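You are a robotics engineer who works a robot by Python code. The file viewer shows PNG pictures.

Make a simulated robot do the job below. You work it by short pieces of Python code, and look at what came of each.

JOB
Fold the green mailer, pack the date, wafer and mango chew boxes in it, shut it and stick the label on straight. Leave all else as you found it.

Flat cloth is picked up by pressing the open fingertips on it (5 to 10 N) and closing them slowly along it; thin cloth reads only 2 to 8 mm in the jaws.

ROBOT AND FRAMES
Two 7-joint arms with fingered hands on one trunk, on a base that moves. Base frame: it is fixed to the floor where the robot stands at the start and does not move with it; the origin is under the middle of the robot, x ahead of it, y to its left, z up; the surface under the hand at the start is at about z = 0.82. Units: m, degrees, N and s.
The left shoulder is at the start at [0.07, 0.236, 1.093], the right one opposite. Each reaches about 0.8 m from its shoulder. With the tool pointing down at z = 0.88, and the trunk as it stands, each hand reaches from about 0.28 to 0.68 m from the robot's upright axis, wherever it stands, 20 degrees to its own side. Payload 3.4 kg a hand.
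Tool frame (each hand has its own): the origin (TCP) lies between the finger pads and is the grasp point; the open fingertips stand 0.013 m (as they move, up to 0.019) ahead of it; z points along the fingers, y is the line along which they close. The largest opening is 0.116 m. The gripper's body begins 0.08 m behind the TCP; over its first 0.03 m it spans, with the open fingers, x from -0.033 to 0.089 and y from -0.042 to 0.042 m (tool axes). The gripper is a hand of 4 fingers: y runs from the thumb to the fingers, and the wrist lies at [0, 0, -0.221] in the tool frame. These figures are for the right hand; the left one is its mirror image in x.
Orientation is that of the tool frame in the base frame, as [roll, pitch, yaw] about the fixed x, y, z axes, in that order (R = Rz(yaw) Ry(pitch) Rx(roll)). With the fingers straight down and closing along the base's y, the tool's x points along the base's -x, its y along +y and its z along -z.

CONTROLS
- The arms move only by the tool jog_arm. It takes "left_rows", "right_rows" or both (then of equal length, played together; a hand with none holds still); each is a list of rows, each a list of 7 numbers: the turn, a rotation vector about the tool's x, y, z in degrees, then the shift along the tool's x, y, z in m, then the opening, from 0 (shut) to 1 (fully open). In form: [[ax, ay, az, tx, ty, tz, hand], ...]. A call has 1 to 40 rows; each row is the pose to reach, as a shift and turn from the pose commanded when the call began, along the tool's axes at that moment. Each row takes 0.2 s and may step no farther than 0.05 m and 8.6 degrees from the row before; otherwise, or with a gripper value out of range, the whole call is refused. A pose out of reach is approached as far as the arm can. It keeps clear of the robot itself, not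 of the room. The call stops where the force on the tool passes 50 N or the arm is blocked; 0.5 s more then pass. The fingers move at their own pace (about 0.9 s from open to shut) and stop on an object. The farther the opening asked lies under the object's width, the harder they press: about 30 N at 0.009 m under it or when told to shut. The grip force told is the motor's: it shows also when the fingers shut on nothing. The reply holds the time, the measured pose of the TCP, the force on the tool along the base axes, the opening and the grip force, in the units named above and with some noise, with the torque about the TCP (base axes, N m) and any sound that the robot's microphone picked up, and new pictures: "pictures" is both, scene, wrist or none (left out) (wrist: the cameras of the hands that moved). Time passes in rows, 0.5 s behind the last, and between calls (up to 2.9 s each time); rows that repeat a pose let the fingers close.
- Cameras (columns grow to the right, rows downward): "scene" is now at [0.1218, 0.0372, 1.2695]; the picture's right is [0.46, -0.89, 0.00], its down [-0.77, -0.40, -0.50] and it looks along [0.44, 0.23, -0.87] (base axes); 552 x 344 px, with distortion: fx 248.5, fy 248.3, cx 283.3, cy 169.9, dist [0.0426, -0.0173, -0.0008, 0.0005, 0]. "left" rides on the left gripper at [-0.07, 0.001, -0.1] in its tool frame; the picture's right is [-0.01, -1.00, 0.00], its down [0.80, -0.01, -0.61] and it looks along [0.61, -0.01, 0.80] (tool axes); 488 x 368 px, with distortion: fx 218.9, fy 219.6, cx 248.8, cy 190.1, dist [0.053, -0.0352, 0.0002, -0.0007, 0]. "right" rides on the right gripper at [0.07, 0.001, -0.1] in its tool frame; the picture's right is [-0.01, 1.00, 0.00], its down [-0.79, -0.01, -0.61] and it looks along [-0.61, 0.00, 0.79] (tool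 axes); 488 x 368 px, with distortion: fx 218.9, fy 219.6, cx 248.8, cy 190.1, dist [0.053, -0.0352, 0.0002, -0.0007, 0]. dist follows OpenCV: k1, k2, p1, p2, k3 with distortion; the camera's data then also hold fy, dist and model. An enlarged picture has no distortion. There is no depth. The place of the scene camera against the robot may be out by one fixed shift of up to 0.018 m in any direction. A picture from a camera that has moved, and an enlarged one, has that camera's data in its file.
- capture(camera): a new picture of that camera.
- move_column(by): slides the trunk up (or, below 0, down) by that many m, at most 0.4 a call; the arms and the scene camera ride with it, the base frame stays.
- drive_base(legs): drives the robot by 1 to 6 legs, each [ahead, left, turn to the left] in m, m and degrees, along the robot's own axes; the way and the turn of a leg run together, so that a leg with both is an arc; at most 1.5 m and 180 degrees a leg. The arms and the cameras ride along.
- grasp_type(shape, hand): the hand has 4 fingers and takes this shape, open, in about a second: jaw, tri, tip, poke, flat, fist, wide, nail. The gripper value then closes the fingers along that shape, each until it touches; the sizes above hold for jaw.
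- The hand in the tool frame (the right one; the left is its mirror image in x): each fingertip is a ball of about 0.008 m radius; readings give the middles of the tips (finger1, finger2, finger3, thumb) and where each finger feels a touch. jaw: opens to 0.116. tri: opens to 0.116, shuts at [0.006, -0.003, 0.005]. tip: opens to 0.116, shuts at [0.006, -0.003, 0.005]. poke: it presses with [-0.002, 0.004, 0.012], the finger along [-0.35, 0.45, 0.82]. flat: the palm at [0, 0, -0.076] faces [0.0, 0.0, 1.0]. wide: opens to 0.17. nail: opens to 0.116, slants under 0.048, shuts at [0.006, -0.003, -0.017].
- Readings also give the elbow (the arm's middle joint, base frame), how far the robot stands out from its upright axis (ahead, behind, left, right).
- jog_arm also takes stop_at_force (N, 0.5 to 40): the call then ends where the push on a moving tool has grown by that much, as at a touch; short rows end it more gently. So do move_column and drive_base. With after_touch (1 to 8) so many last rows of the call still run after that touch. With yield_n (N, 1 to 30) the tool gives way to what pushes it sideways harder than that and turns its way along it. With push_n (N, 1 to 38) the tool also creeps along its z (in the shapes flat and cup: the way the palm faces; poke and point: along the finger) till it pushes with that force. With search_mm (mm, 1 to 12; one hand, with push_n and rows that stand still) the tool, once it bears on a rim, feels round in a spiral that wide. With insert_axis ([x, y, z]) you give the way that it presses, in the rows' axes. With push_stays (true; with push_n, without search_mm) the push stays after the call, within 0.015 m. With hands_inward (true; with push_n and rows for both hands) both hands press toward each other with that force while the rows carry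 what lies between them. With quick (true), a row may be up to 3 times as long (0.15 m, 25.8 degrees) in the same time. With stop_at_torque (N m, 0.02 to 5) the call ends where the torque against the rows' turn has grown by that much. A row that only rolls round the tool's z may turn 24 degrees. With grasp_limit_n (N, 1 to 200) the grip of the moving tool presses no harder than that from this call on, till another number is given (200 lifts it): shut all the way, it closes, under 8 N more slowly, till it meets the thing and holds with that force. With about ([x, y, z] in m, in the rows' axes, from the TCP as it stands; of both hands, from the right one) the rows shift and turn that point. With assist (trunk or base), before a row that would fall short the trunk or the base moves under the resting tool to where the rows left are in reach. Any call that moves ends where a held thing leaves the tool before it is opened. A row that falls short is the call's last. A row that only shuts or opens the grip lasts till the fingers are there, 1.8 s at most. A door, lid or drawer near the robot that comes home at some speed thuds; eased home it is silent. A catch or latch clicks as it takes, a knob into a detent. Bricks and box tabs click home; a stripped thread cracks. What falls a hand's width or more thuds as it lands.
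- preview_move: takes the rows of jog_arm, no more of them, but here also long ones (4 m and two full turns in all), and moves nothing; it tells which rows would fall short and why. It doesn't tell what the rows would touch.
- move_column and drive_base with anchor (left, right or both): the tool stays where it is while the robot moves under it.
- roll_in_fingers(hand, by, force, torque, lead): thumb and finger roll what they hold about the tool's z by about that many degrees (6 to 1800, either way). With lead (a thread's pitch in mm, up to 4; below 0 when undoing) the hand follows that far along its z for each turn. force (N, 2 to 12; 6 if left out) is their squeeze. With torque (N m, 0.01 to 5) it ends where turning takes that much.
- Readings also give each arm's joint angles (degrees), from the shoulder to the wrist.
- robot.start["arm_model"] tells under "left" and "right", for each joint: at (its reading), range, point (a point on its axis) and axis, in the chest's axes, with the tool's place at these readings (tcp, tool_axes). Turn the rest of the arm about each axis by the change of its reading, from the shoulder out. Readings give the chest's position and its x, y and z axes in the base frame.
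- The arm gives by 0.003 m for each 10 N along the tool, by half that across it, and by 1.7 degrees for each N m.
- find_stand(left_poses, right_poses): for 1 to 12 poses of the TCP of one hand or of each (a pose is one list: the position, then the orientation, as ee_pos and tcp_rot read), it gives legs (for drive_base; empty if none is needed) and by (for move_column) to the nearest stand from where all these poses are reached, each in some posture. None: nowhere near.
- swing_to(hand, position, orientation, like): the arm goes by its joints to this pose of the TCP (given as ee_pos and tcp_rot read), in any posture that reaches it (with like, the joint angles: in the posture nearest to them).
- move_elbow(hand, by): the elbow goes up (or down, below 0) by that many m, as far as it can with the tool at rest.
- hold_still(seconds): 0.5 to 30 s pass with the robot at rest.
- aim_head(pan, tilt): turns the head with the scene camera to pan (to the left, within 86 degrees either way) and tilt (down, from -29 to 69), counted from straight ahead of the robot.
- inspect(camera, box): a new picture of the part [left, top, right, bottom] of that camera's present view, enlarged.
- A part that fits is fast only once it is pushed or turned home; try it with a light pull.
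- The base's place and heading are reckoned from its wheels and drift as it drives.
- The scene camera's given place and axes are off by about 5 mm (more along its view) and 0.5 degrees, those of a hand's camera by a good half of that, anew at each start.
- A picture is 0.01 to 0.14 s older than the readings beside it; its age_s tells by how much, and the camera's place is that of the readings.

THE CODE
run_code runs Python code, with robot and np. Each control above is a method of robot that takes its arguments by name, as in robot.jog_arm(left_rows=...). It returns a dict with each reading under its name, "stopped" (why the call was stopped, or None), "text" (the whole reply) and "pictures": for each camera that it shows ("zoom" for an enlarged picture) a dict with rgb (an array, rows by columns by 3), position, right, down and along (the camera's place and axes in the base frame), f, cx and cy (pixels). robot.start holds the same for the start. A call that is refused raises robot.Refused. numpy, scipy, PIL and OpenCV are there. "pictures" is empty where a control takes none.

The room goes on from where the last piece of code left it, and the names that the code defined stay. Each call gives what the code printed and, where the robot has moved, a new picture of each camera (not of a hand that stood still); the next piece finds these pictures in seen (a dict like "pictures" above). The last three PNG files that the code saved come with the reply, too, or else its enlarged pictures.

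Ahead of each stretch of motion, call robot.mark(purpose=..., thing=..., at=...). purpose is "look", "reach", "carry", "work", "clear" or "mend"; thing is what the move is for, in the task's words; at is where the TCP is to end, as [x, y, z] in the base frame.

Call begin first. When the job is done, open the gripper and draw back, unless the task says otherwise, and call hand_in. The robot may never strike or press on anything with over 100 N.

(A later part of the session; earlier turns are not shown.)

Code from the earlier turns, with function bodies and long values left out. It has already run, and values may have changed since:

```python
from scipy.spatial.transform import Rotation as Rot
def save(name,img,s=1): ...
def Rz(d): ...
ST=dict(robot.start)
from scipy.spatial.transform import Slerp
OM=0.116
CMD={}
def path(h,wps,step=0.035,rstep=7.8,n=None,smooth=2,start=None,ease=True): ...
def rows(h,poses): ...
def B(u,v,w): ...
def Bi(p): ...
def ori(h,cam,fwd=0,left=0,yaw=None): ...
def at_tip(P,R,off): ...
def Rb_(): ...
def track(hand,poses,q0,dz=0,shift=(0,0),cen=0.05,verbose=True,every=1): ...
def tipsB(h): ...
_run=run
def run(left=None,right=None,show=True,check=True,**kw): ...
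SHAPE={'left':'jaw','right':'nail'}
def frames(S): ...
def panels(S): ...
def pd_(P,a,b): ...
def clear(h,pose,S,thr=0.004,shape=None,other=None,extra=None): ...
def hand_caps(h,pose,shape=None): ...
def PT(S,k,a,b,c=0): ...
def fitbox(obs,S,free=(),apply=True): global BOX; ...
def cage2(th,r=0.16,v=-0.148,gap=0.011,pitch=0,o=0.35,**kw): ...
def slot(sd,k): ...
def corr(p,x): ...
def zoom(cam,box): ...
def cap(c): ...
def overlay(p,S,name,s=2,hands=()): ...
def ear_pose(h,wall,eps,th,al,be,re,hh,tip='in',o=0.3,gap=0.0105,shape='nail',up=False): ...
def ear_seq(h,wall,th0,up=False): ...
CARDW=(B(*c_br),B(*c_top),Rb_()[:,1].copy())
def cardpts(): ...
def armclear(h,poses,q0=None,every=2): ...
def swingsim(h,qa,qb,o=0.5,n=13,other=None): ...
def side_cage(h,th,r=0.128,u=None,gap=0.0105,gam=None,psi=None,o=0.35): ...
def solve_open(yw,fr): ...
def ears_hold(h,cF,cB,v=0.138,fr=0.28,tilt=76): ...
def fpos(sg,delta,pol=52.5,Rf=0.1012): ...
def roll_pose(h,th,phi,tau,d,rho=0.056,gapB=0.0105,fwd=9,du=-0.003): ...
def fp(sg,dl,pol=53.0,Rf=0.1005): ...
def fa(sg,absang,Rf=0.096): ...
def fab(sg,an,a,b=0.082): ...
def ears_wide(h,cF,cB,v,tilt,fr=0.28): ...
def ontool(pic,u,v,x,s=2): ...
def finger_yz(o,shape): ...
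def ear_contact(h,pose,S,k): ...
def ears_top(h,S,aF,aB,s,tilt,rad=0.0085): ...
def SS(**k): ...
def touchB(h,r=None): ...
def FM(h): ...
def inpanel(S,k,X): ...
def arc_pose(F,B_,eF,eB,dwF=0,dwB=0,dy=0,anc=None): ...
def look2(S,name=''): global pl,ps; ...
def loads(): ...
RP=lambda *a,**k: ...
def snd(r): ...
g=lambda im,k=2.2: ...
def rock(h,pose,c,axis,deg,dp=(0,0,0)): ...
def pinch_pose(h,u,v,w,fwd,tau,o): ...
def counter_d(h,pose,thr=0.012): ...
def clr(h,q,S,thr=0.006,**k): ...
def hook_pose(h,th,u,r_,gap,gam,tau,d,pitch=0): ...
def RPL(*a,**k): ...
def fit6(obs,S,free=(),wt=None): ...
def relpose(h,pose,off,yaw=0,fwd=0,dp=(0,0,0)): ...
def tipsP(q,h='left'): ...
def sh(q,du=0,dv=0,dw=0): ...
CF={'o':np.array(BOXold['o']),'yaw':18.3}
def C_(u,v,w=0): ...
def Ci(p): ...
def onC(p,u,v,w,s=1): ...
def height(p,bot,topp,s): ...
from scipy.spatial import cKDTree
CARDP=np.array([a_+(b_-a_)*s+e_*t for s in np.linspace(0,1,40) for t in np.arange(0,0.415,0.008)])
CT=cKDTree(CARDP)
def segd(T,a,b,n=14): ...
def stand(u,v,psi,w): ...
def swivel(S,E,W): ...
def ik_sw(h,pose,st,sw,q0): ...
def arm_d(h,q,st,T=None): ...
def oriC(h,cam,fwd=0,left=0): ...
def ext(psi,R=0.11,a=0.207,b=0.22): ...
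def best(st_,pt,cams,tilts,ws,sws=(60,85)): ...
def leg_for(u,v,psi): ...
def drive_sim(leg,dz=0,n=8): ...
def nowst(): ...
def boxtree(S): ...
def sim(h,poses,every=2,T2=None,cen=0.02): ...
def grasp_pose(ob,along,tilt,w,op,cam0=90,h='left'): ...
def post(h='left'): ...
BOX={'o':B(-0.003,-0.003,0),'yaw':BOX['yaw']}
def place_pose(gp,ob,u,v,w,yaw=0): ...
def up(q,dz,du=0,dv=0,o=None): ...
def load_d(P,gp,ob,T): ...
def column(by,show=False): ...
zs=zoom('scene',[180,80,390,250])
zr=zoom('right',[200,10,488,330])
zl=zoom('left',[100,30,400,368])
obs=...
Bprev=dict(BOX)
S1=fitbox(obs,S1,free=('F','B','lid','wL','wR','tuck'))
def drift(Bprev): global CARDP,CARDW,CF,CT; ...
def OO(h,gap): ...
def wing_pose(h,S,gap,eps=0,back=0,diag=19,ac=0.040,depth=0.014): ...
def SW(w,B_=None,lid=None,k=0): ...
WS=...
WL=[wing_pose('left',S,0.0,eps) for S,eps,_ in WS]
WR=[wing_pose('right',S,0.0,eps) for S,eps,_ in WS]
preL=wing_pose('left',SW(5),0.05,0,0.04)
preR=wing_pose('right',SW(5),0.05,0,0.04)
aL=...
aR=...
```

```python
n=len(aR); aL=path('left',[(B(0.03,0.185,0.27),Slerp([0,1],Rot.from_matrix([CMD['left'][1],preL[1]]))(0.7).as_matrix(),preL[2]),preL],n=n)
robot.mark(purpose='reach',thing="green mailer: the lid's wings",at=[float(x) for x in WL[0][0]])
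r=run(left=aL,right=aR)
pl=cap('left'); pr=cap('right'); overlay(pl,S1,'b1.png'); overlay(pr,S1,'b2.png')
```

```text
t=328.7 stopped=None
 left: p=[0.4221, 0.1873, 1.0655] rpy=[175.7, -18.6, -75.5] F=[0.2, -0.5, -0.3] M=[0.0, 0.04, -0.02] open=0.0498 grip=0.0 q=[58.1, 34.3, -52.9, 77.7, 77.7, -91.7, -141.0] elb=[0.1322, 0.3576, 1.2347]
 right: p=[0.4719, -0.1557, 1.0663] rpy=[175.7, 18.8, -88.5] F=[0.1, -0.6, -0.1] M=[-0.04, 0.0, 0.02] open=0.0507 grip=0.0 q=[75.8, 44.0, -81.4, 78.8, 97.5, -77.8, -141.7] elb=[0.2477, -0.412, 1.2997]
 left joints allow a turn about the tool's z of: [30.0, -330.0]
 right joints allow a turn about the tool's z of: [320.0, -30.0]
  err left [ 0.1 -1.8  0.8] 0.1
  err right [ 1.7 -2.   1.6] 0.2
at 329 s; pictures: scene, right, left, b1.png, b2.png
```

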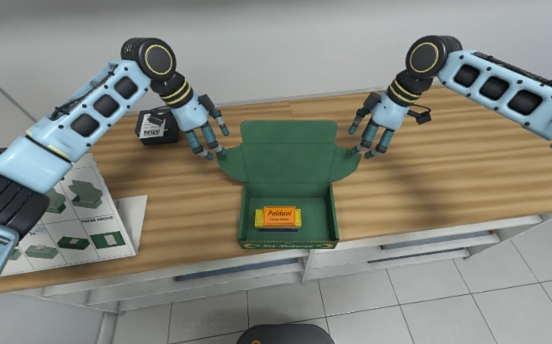

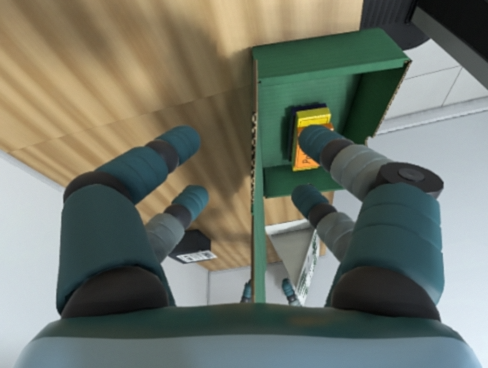

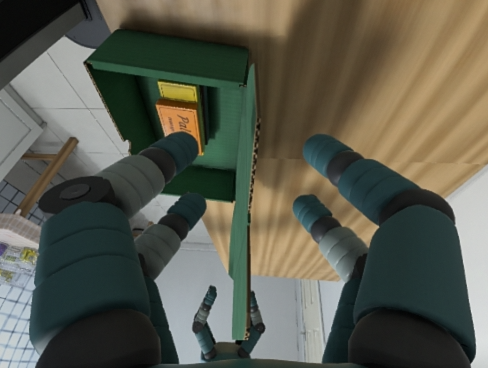

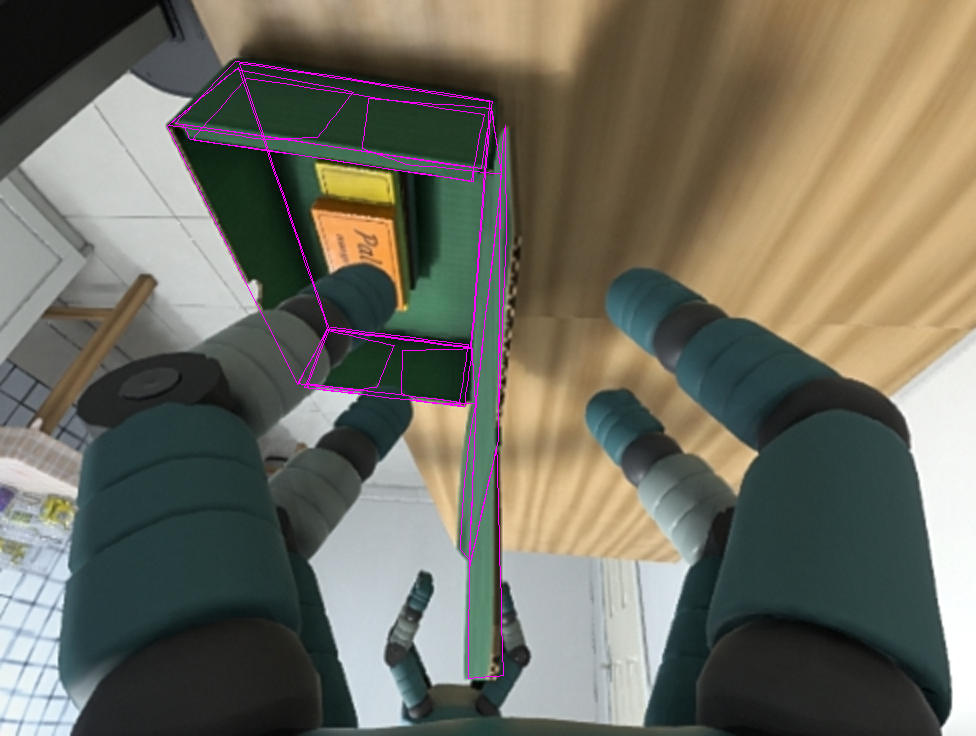

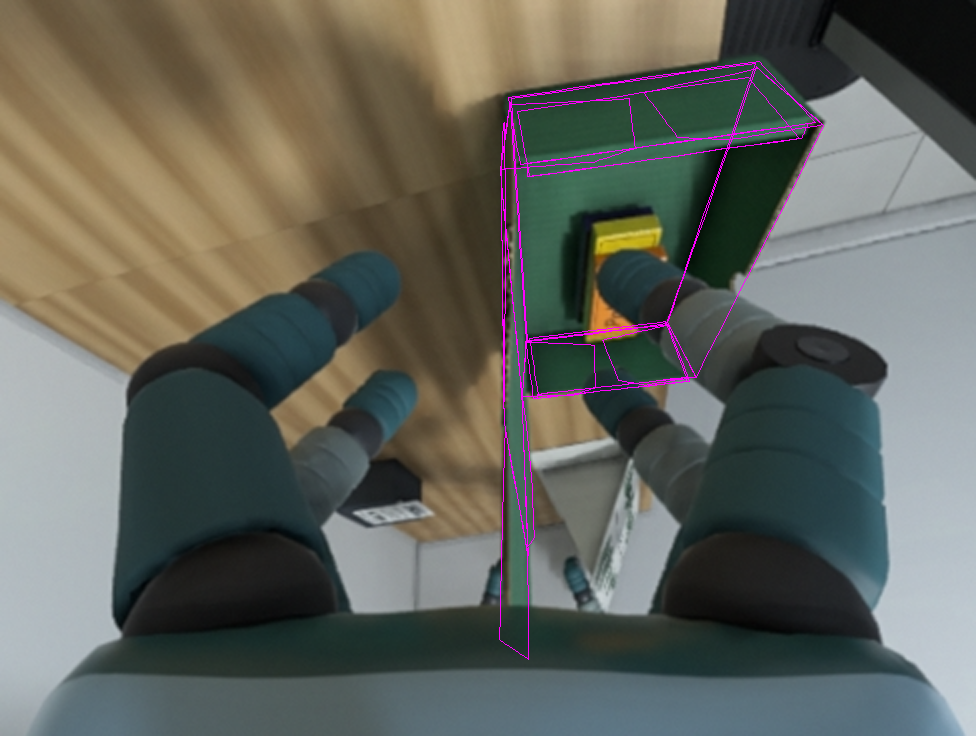

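```python
import inspect as _ins
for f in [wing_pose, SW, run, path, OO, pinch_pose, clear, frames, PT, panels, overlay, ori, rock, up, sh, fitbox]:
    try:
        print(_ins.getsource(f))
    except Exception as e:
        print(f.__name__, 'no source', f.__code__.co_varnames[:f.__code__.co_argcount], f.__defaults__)
print(S1)
print(CMD)
print(preL, preR)
```

```text
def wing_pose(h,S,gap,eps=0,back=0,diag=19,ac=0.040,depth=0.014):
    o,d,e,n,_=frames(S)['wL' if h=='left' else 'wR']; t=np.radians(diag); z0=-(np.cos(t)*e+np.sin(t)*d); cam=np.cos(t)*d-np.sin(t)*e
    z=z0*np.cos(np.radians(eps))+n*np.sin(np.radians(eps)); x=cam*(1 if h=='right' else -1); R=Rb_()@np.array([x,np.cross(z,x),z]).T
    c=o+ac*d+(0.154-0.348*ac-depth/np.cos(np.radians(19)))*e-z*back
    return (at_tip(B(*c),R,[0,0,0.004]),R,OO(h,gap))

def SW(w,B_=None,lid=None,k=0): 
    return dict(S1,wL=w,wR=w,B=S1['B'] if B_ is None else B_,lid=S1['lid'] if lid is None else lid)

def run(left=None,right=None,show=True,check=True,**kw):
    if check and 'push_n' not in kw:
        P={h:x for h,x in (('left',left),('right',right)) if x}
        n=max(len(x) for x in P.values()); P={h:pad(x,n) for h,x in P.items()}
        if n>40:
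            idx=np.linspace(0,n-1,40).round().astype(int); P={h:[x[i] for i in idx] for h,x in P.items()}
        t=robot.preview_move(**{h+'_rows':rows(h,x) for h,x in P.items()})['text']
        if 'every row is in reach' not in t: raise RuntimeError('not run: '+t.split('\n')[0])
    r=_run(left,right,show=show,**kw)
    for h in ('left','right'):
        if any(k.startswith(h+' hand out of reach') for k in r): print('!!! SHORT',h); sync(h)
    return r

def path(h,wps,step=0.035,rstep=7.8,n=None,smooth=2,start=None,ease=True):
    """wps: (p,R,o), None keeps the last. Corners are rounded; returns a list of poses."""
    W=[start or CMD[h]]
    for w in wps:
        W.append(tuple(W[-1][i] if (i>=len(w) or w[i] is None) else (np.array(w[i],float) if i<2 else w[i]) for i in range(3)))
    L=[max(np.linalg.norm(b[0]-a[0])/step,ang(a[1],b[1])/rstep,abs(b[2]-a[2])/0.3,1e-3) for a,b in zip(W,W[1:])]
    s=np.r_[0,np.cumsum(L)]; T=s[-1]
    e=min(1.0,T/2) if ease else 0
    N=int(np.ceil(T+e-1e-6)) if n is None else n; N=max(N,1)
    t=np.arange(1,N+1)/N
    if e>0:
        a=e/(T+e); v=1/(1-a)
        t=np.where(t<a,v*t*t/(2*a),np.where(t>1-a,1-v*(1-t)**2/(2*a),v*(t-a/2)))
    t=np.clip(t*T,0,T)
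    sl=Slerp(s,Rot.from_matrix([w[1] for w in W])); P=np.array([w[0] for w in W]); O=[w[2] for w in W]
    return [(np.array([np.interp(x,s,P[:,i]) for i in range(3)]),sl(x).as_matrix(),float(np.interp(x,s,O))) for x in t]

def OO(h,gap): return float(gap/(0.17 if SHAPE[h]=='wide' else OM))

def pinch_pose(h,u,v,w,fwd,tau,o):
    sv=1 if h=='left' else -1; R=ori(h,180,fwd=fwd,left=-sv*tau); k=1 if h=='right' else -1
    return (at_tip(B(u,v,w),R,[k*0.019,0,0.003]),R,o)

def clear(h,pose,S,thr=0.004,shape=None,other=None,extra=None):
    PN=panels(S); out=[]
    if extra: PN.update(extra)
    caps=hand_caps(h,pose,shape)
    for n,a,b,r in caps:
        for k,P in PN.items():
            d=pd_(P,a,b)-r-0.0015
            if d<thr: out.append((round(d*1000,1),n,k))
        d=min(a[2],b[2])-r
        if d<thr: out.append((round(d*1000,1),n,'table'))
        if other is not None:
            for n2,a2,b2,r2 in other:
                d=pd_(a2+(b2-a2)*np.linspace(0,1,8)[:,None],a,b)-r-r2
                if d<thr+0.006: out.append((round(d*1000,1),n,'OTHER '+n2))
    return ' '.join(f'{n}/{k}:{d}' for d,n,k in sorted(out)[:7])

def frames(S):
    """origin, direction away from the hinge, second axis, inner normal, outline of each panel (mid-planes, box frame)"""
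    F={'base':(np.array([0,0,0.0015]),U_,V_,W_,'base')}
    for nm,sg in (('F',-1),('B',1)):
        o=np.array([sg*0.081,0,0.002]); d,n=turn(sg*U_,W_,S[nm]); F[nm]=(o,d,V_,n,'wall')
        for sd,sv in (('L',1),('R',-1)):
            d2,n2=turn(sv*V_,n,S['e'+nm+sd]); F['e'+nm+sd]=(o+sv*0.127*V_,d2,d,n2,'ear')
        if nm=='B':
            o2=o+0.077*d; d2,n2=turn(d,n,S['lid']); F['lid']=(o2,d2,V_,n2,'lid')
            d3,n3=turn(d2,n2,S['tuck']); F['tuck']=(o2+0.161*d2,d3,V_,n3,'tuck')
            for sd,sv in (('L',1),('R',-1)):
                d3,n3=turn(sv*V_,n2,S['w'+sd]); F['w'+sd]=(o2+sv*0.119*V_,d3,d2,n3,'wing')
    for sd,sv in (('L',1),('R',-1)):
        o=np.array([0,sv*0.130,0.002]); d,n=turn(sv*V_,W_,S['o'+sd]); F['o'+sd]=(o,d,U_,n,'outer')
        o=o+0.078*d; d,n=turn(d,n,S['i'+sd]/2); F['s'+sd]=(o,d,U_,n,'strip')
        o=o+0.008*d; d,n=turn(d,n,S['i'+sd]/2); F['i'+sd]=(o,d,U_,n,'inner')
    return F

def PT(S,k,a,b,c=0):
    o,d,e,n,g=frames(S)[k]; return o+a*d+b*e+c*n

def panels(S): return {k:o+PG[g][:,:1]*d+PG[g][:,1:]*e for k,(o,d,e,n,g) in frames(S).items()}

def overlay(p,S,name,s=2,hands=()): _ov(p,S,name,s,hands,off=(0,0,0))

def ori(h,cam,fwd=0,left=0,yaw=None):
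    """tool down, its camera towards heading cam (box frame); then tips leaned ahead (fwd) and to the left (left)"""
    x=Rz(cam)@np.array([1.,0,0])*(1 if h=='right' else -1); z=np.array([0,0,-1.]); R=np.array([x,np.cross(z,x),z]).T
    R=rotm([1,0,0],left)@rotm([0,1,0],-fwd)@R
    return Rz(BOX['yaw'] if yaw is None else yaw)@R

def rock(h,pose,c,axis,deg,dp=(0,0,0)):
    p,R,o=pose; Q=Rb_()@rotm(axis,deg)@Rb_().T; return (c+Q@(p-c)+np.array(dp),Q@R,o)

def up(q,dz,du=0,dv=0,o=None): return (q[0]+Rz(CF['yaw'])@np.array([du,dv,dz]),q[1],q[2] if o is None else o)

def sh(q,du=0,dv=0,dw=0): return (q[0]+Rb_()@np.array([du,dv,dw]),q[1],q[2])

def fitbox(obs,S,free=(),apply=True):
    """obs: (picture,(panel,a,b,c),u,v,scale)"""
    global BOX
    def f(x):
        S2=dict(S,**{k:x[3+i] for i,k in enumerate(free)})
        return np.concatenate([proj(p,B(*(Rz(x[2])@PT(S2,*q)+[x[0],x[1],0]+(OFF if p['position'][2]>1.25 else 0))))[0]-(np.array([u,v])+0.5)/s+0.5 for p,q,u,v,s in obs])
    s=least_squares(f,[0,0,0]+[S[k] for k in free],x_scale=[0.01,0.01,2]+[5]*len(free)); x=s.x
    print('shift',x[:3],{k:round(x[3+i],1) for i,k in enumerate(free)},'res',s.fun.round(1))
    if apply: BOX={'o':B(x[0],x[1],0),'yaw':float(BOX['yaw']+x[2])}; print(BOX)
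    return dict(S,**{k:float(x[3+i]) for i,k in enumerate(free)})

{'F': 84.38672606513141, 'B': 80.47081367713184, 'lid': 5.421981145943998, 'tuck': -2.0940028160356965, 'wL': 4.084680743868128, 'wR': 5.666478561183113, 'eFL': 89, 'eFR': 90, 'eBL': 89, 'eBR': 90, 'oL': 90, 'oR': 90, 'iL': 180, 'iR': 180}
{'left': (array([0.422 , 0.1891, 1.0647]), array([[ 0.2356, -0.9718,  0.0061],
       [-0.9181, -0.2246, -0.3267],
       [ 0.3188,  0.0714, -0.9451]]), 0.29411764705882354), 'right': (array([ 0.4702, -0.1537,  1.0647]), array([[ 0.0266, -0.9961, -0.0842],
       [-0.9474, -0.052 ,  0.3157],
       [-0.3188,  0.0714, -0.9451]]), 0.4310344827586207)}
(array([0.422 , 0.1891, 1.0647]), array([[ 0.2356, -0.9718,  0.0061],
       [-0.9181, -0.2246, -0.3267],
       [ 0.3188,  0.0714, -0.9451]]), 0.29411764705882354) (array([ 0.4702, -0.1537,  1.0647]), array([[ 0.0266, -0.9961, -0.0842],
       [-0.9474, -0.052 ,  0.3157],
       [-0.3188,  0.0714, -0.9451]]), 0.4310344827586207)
at 329 s; pictures: none, as the robot has not moved
```

```python
ps=cap('scene'); pl=cap('left'); pr=cap('right')
overlay(ps,S1,'s'); overlay(pl,S1,'l'); overlay(pr,S1,'r')
print([ (round(s['wL']),round(s['B']),round(s['lid']),e) for s,e in WS])
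print(len(WL),len(WR))
for q in WL: print(Bi(q[0]).round(3), q[2])
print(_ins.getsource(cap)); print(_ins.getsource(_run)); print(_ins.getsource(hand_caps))
```

```text
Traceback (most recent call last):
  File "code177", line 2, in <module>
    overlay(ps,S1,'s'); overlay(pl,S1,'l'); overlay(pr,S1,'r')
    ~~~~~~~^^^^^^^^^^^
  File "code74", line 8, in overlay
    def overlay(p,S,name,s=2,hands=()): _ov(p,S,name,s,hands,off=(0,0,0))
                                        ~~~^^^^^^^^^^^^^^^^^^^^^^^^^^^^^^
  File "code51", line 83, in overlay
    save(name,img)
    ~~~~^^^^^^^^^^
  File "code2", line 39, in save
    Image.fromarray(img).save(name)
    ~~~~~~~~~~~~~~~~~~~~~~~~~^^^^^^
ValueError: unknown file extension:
at 329 s; pictures: none, as the robot has not moved
```

```python
overlay(ps,S1,'s.png'); overlay(pl,S1,'l.png'); overlay(pr,S1,'r.png')
print([ (round(s['wL']),round(s['B']),round(s['lid']),e) for s,e in WS])
print(len(WL),len(WR))
for q in WL: print(Bi(q[0]).round(3), q[2])
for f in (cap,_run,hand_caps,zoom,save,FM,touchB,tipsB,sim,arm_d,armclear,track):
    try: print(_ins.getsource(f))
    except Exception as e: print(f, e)
```

```text
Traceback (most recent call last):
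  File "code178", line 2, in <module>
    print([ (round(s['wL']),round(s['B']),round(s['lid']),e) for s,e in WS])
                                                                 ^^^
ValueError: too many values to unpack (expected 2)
at 329 s; pictures: s.png, l.png, r.png
```

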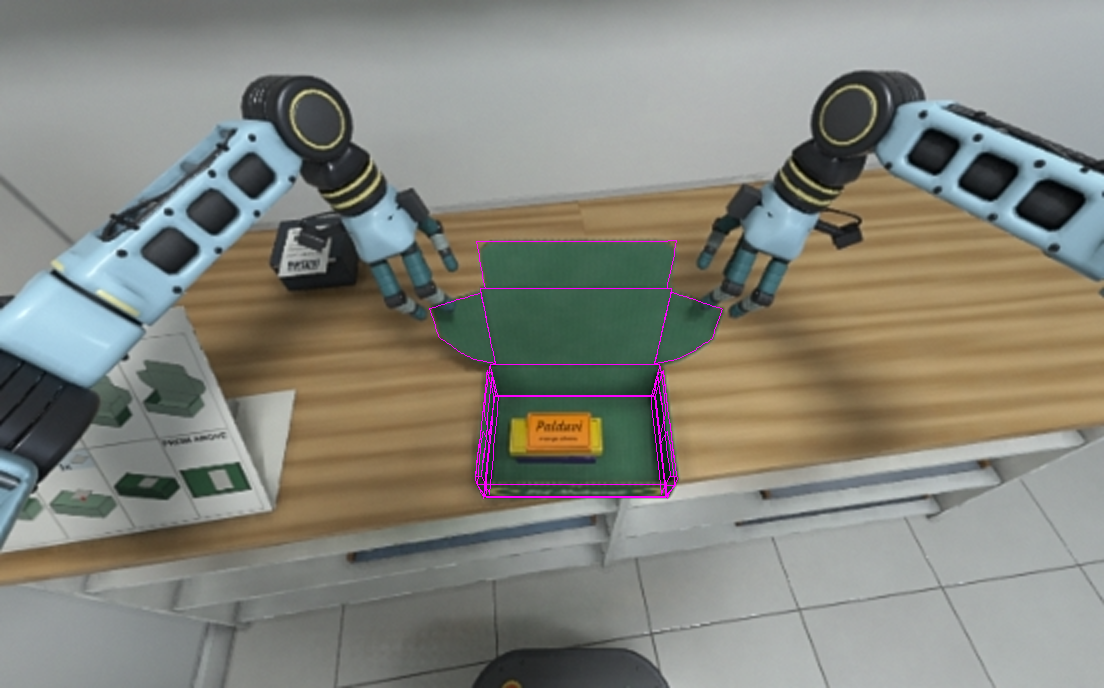

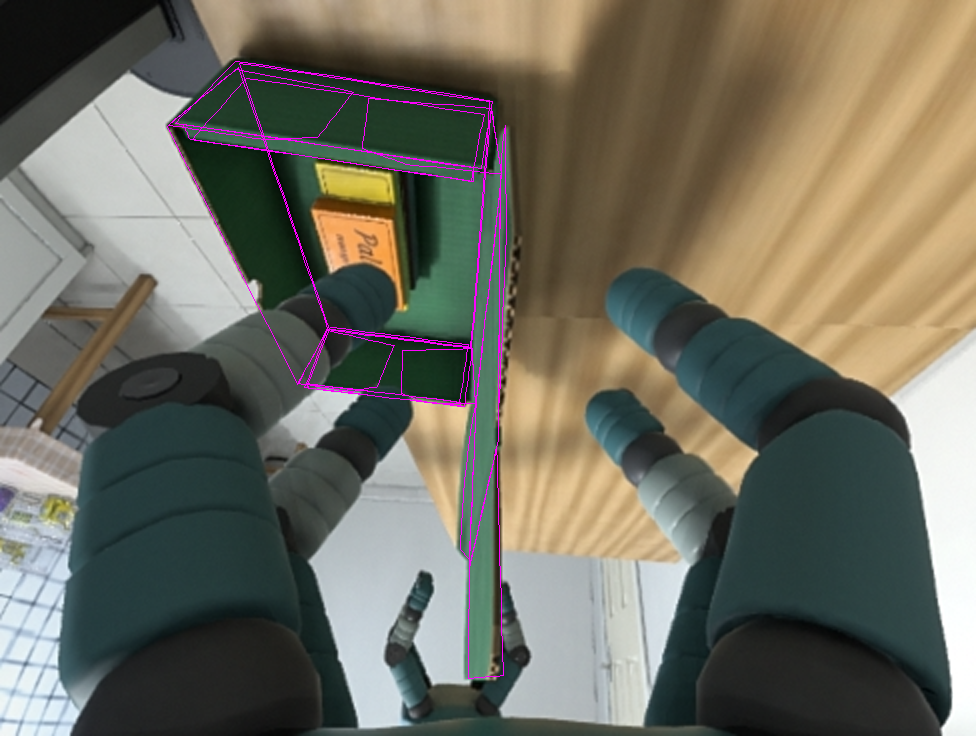

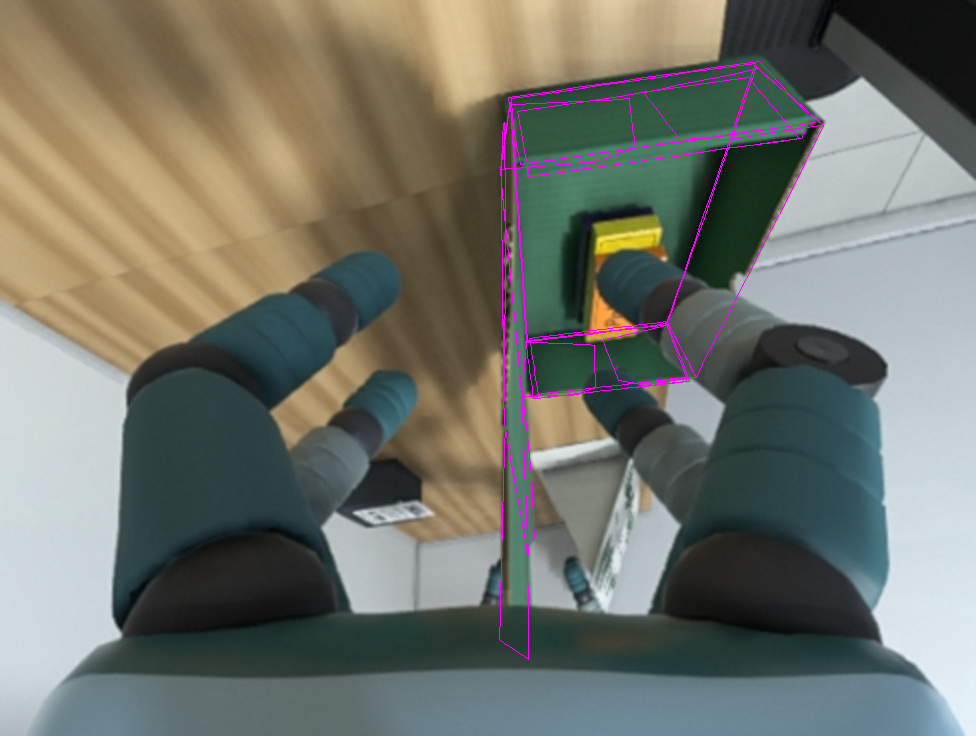

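```python
print(WS[0] if not isinstance(WS[0][0],dict) else [ (round(s[0]['wL']),round(s[0]['B']),round(s[0]['lid']),s[1:]) for s in WS])
print(len(WL),len(WR))
for q in WL: print(Bi(q[0]).round(3), q[2])
```

```text
[(5, 80, 5, (0, 5)), (30, 80, 5, (3, 26)), (55, 80, 5, (6, 50)), (80, 80, 5, (10, 73)), (104, 80, 5, (14, 95)), (110, 84, 12, (16, 100)), (110, 88, 30, (18, 100)), (110, 88, 44, (20, 100)), (110, 88, 57, (22, 100))]
9 9
[0.099 0.16  0.207] 0.0
[0.083 0.155 0.208] 0.0
[0.069 0.143 0.209] 0.0
[0.063 0.127 0.21 ] 0.0
[0.063 0.11  0.209] 0.0
[0.037 0.106 0.203] 0.0
[-0.011  0.106  0.174] 0.0
[-0.032  0.106  0.148] 0.0
[-0.044  0.106  0.121] 0.0
at 329 s; pictures: none, as the robot has not moved
```

```python
SL=dict(S1,wL=3,wR=5)
gL=wing_pose('left',SL,0.022); gR=wing_pose('right',SL,0.022)
print(clear('left',gL,SL),'|',clear('right',gR,SL))
robot.mark(purpose='reach',thing="green mailer's lid wings",at=gR[0].tolist())
PL=path('left',[gL],step=0.015,n=4); PR=path('right',[gR],step=0.015,n=4)
PL+= [(gL[0],gL[1],0.0)]*2; PR+=[(gR[0],gR[1],0.0)]*2
r=run(PL,PR,grasp_limit_n=20); snd(r)
for h in ('left','right'): print(h,FM(h),[None if t is None else t.round(3).tolist() for t in touchB(h)]); print(tipsB(h).round(4))
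pl=cap('left'); pr=cap('right'); overlay(pl,SL,'l.png'); overlay(pr,SL,'r.png')
```

```text
| 
t=332.5 stopped=None
 left: p=[0.4252, 0.1737, 1.0274] rpy=[175.9, -18.5, -77.8] F=[-1.4, -0.7, 0.1] M=[0.0, 0.01, -0.07] open=0.0001 grip=20.3 q=[55.8, 31.5, -54.7, 74.3, 75.6, -88.0, -144.5] elb=[0.132, 0.3445, 1.2235]
 right: p=[0.4683, -0.1432, 1.028] rpy=[175.7, 18.8, -88.6] F=[0.4, 0.0, 0.3] M=[0.01, 0.03, -0.03] open=0.0002 grip=20.0 q=[73.3, 42.0, -84.3, 77.5, 96.4, -72.6, -141.6] elb=[0.244, -0.404, 1.2876]
 left_mean force: [-0.56, -0.41, 0.09]
 left_touch: [[-0.0191, 0.0014, 0.0045], [0.0192, 0.001, 0.0037], [0.0187, -0.0018, 0.0043], [-0.0195, -0.0012, 0.0033]]
 right_mean force: [-0.03, 0.53, 0.15]
 right_touch: [[0.0191, 0.0027, 0.0043], [-0.019, 0.0016, 0.0039], [-0.0185, -0.0018, 0.0033], [0.0189, -0.0006, 0.003]]
 left joints allow a turn about the tool's z of: [20.0, -350.0]
 right joints allow a turn about the tool's z of: [310.0, -30.0]
  err left [ 1.5 -2.7  0.6] 0.3
  err right [ 1.4 -2.1  1.1] 0.3
SOUND: []
left (array([-1.5, -0.5,  0.1]), array([ 0.  ,  0.01, -0.07])) [[0.099, 0.174, 0.197], [0.102, 0.138, 0.21], [0.105, 0.138, 0.209], [0.102, 0.175, 0.198]]
[[0.0938 0.1739 0.1984]
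 [0.0964 0.1378 0.2101]
 [0.1103 0.139  0.2094]
 [0.1067 0.174  0.1963]]
right (array([ 0.4, -0.1,  0.3]), array([ 0.01,  0.03, -0.03])) [[0.096, -0.179, 0.198], [0.101, -0.143, 0.211], [0.104, -0.144, 0.211], [0.099, -0.179, 0.199]]
[[ 0.0914 -0.1784  0.1986]
 [ 0.0955 -0.1431  0.2107]
 [ 0.1076 -0.1437  0.2105]
 [ 0.1047 -0.1798  0.1992]]
at 332 s; pictures: scene, right, left, l.png, r.png
```

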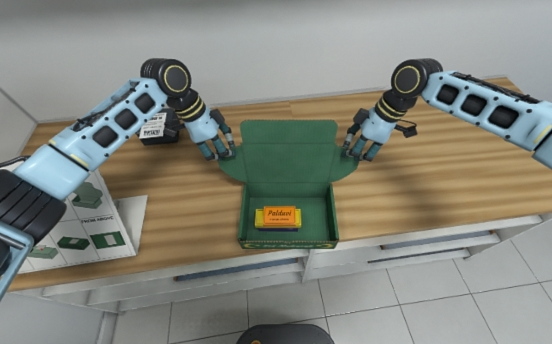

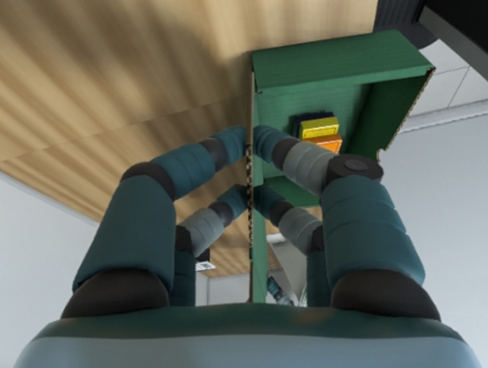

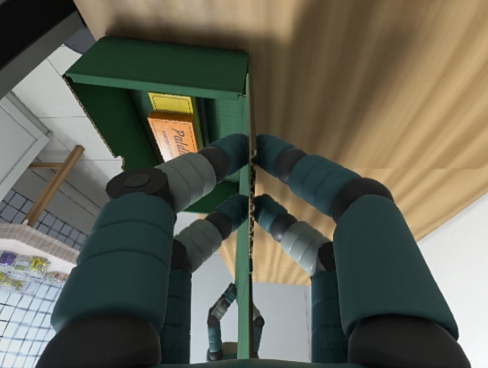

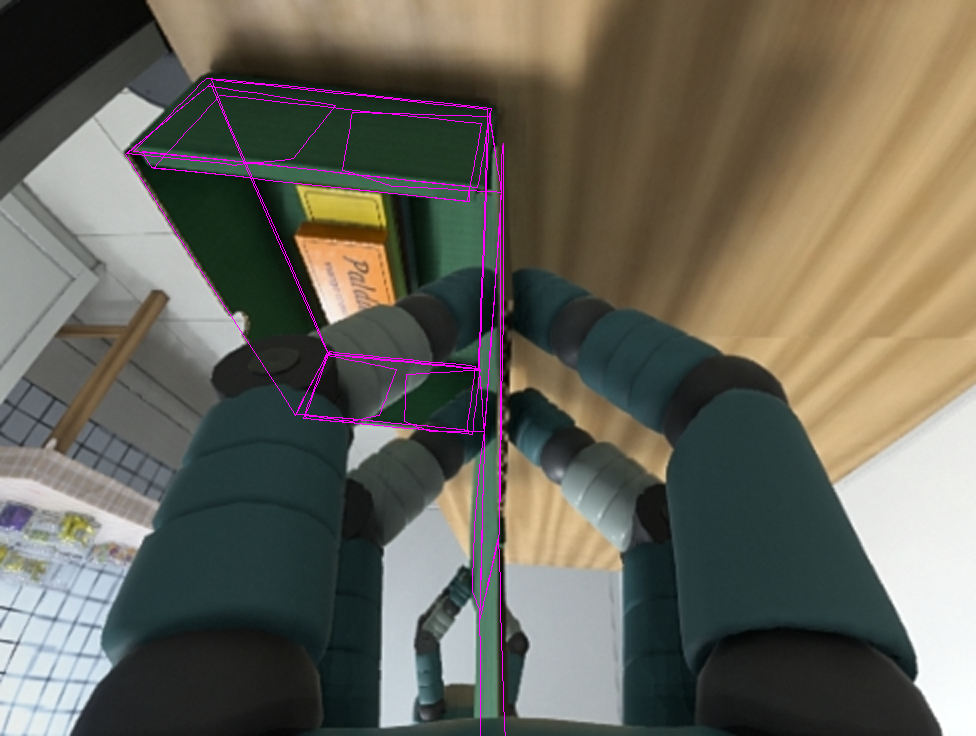

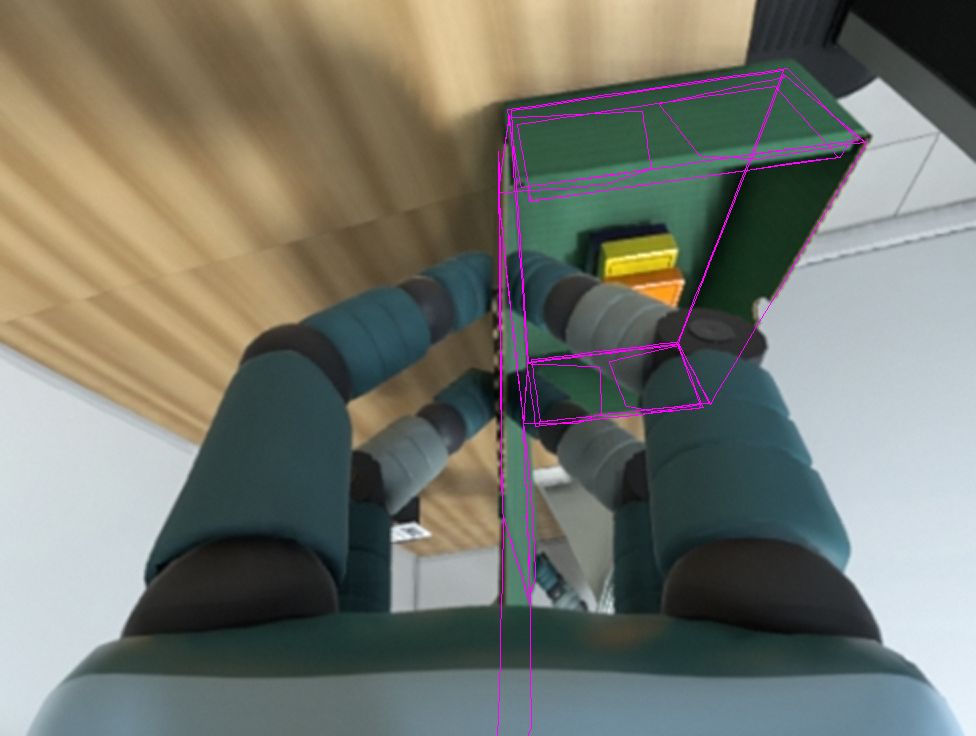

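```python
def wseq(h,seq): return [wing_pose(h,S,0,e) for S,e in seq]
ang1=[9,15,22,29,36,43,50,56,60]
seq=[(SW(a),np.interp(a,[5,30,55,80,104],[0,3,6,10,14])) for a in ang1]
PL=wseq('left',seq); PR=wseq('right',seq)
robot.mark(purpose='work',thing="fold the green mailer's lid wings in",at=PR[-1][0].tolist())
r=run(PL,PR); snd(r)
for h in ('left','right'): print(h,FM(h),[None if t is None else t.round(3).tolist() for t in touchB(h)])
ps=cap('scene'); pl=cap('left'); pr=cap('right'); overlay(ps,SW(55),'s.png'); overlay(pl,SW(55),'l.png'); overlay(pr,SW(55),'r.png')
```

```text
t=334.7 stopped=None
 left: p=[0.3942, 0.1491, 1.0311] rpy=[171.5, -15.5, -21.6] F=[-0.9, 1.6, 2.7] M=[0.08, 0.07, -0.06] open=0.0001 grip=20.0 q=[46.3, 38.0, -52.4, 98.7, 61.8, -83.5, -75.0] elb=[0.0951, 0.3651, 1.2002]
 right: p=[0.4339, -0.1277, 1.0302] rpy=[171.3, 15.5, -142.5] F=[-0.1, -2.0, -1.0] M=[-0.11, -0.02, 0.06] open=0.0012 grip=19.7 q=[74.2, 49.6, -88.5, 100.3, 80.4, -63.8, -69.4] elb=[0.233, -0.434, 1.2937]
 left_touch: [[-0.0182, 0.0004, 0.0041], [0.019, 0.0015, 0.0044], [0.0184, -0.002, 0.0035], [-0.0194, -0.0025, 0.0032]]
 right_touch: [[0.0182, 0.0009, 0.0041], [-0.0191, 0.0029, 0.0032], [-0.0178, -0.0011, 0.0044], [0.0185, -0.0016, 0.004]]
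 left joints allow a turn about the tool's z of: [100.0, -280.0]
 right joints allow a turn about the tool's z of: [240.0, -100.0]
  err left [ 0.6 -2.6  1.9] 0.4
  err right [ 1.4 -2.1  1. ] 0.2
SOUND: []
left (array([-0.7,  1.7,  2.7]), array([ 0.09,  0.06, -0.06])) [[0.053, 0.145, 0.202], [0.084, 0.126, 0.212], [0.085, 0.129, 0.212], [0.053, 0.148, 0.203]]
right (array([-0.4, -2. , -1. ]), array([-0.11, -0.  ,  0.06])) [[0.054, -0.149, 0.202], [0.084, -0.13, 0.213], [0.085, -0.134, 0.211], [0.055, -0.151, 0.201]]
at 335 s; pictures: scene, right, left, s.png, l.png, r.png
```

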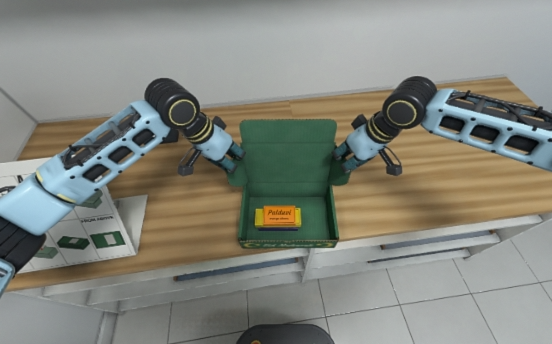

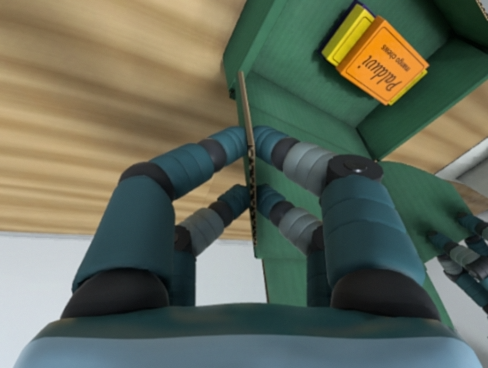

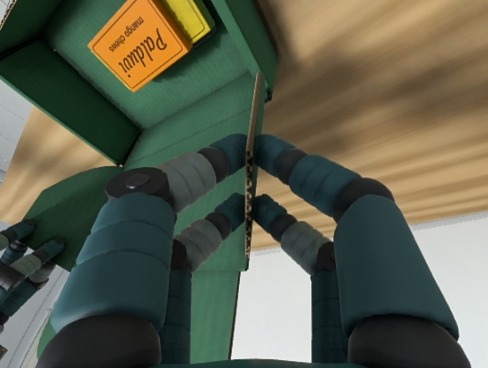

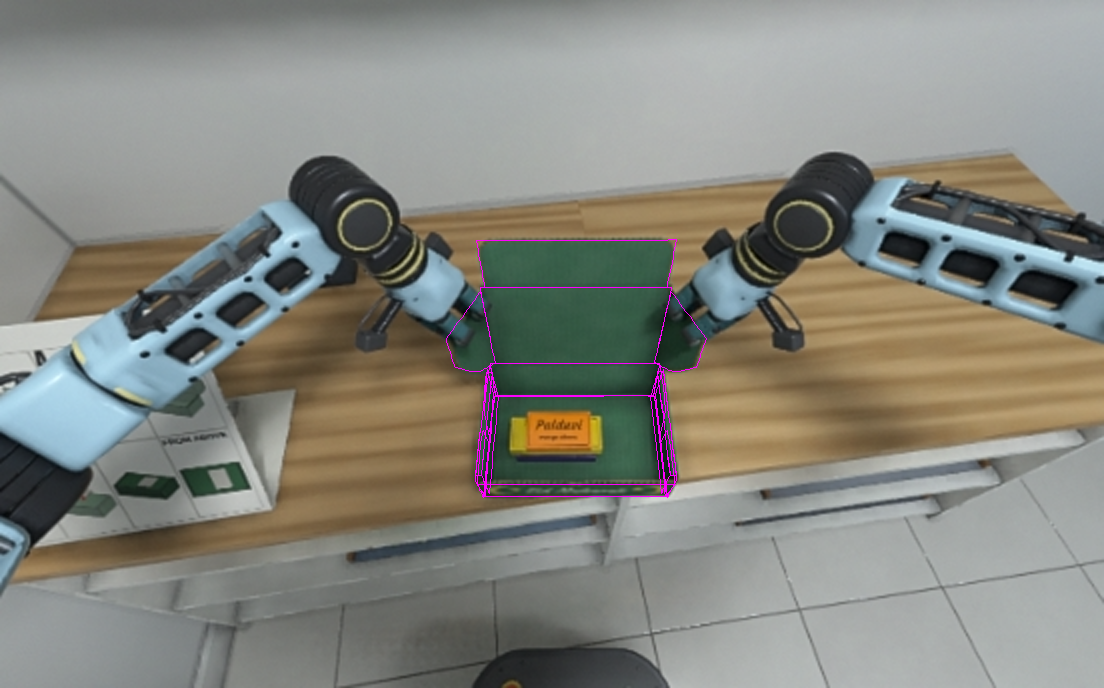

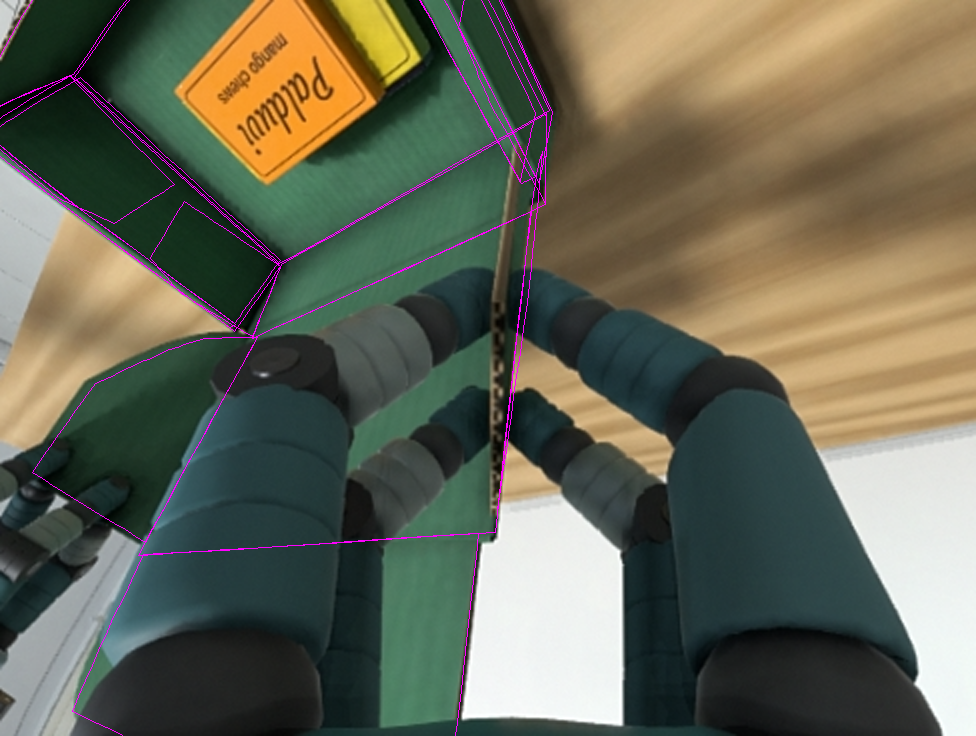

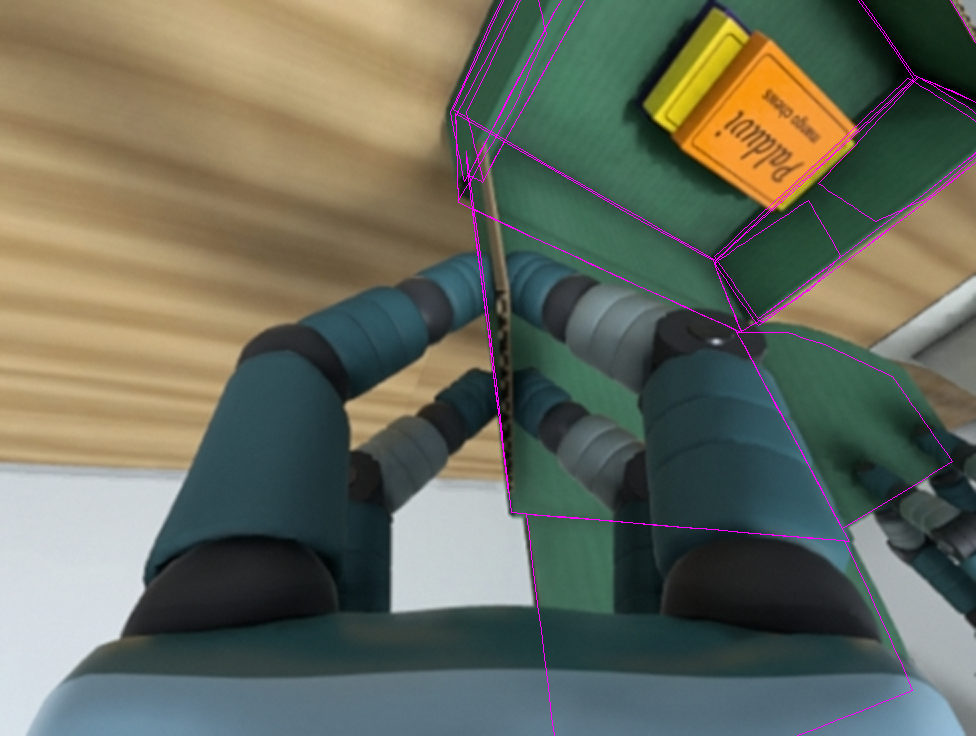

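```python
ang1=[64,71,78,85,92,98,102]
seq=[(SW(a),np.interp(a,[5,30,55,80,104],[0,3,6,10,14])) for a in ang1]
PL=wseq('left',seq); PR=wseq('right',seq)
for (S,e),a,b in zip(seq,PL,PR): print(clear('left',a,S),'|',clear('right',b,S))
robot.mark(purpose='work',thing="fold the green mailer's lid wings in",at=PR[-1][0].tolist())
r=run(PL,PR); snd(r)
for h in ('left','right'): print(h,FM(h),[None if t is None else t.round(3).tolist() for t in touchB(h)])
ps=cap('scene'); pl=cap('left'); pr=cap('right'); overlay(ps,SW(100),'s.png'); overlay(pl,SW(100),'l.png'); overlay(pr,SW(100),'r.png')
```

```text
f3tip/wL:-1.6 thtip/wL:-1.5 f1tip/wL:-1.1 f2tip/wL:-1.1 f1dist/wL:3.5 f2dist/wL:3.6 | f3tip/wR:-1.6 thtip/wR:-1.5 f1tip/wR:-1.1 f2tip/wR:-1.1 f1dist/wR:3.9 f2dist/wR:3.9
f3tip/wL:-1.6 thtip/wL:-1.6 f1tip/wL:-1.1 f2tip/wL:-1.1 f1dist/wL:3.3 f2dist/wL:3.4 | f3tip/wR:-1.6 thtip/wR:-1.6 f1tip/wR:-1.1 f2tip/wR:-1.1 f1dist/wR:3.7 f2dist/wR:3.7
f3tip/wL:-1.6 thtip/wL:-1.6 f1tip/wL:-1.1 f2tip/wL:-1.0 f1dist/wL:3.1 f2dist/wL:3.1 | f3tip/wR:-1.6 thtip/wR:-1.6 f1tip/wR:-1.1 f2tip/wR:-1.0 f1dist/wR:3.4 f2dist/wR:3.4
f3tip/wL:-1.7 thtip/wL:-1.6 f1tip/wL:-1.1 f2tip/wL:-1.0 f1dist/wL:2.8 f2dist/wL:2.8 | f3tip/wR:-1.7 thtip/wR:-1.6 f1tip/wR:-1.1 f2tip/wR:-1.0 f1dist/wR:3.2 f2dist/wR:3.2
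f3tip/wL:-1.7 thtip/wL:-1.7 f1tip/wL:-1.1 f2tip/wL:-1.1 f1dist/wL:2.5 f2dist/wL:2.6 | f3tip/wR:-1.7 thtip/wR:-1.7 f1tip/wR:-1.1 f2tip/wR:-1.1 f1dist/wR:3.0 f2dist/wR:3.0
f3tip/wL:-1.8 thtip/wL:-1.7 f1tip/wL:-1.1 f2tip/wL:-1.1 f1dist/wL:2.3 f2dist/wL:2.3 | f3tip/wR:-1.8 thtip/wR:-1.7 f1tip/wR:-1.1 f2tip/wR:-1.1 f1dist/wR:2.8 f2dist/wR:2.8
f3tip/wL:-1.8 thtip/wL:-1.7 f1tip/wL:-1.1 f2tip/wL:-1.1 f1dist/wL:2.1 f2dist/wL:2.2 | f3tip/wR:-1.8 thtip/wR:-1.7 f1tip/wR:-1.1 f2tip/wR:-1.1 f1dist/wR:2.7 f2dist/wR:2.7
t=336.6 stopped=None
 left: p=[0.3911, 0.1198, 1.0302] rpy=[167.4, -14.9, 19.2] F=[-0.8, 1.4, 1.2] M=[0.13, 0.09, -0.04] open=0.0001 grip=20.3 q=[41.6, 32.3, -51.6, 105.4, 44.9, -87.4, -27.8] elb=[0.0969, 0.3433, 1.1776]
 right: p=[0.4248, -0.1002, 1.0306] rpy=[167.4, 15.1, 176.2] F=[-1.1, -0.5, -1.6] M=[-0.12, 0.05, 0.06] open=0.0013 grip=20.1 q=[71.3, 45.7, -87.3, 107.4, 62.6, -67.7, -14.1] elb=[0.2371, -0.4183, 1.2801]
 left_touch: [[-0.0192, 0.0022, 0.0026], [0.019, 0.0024, 0.0035], [0.0186, -0.0007, 0.0041], [-0.0187, -0.0015, 0.006]]
 right_touch: [[0.018, 0.002, 0.0031], [-0.0186, 0.0033, 0.0034], [-0.0178, 0.0001, 0.0049], [0.0182, -0.0023, 0.0039]]
 left joints allow a turn about the tool's z of: [160.0, -200.0]
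 right joints allow a turn about the tool's z of: [240.0, -160.0]
  err left [-1.5 -2.8  0.7] 0.5
  err right [ 1.2 -2.3  1.1] 0.2
SOUND: []
left (array([-0.6,  1.5,  1.2]), array([ 0.14,  0.07, -0.04])) [[0.044, 0.103, 0.203], [0.08, 0.109, 0.212], [0.079, 0.112, 0.211], [0.044, 0.106, 0.199]]
right (array([-1.2, -0.3, -1.6]), array([-0.11,  0.07,  0.06])) [[0.048, -0.108, 0.203], [0.082, -0.114, 0.213], [0.082, -0.116, 0.211], [0.047, -0.112, 0.202]]
at 337 s; pictures: scene, right, left, s.png, l.png, r.png
```

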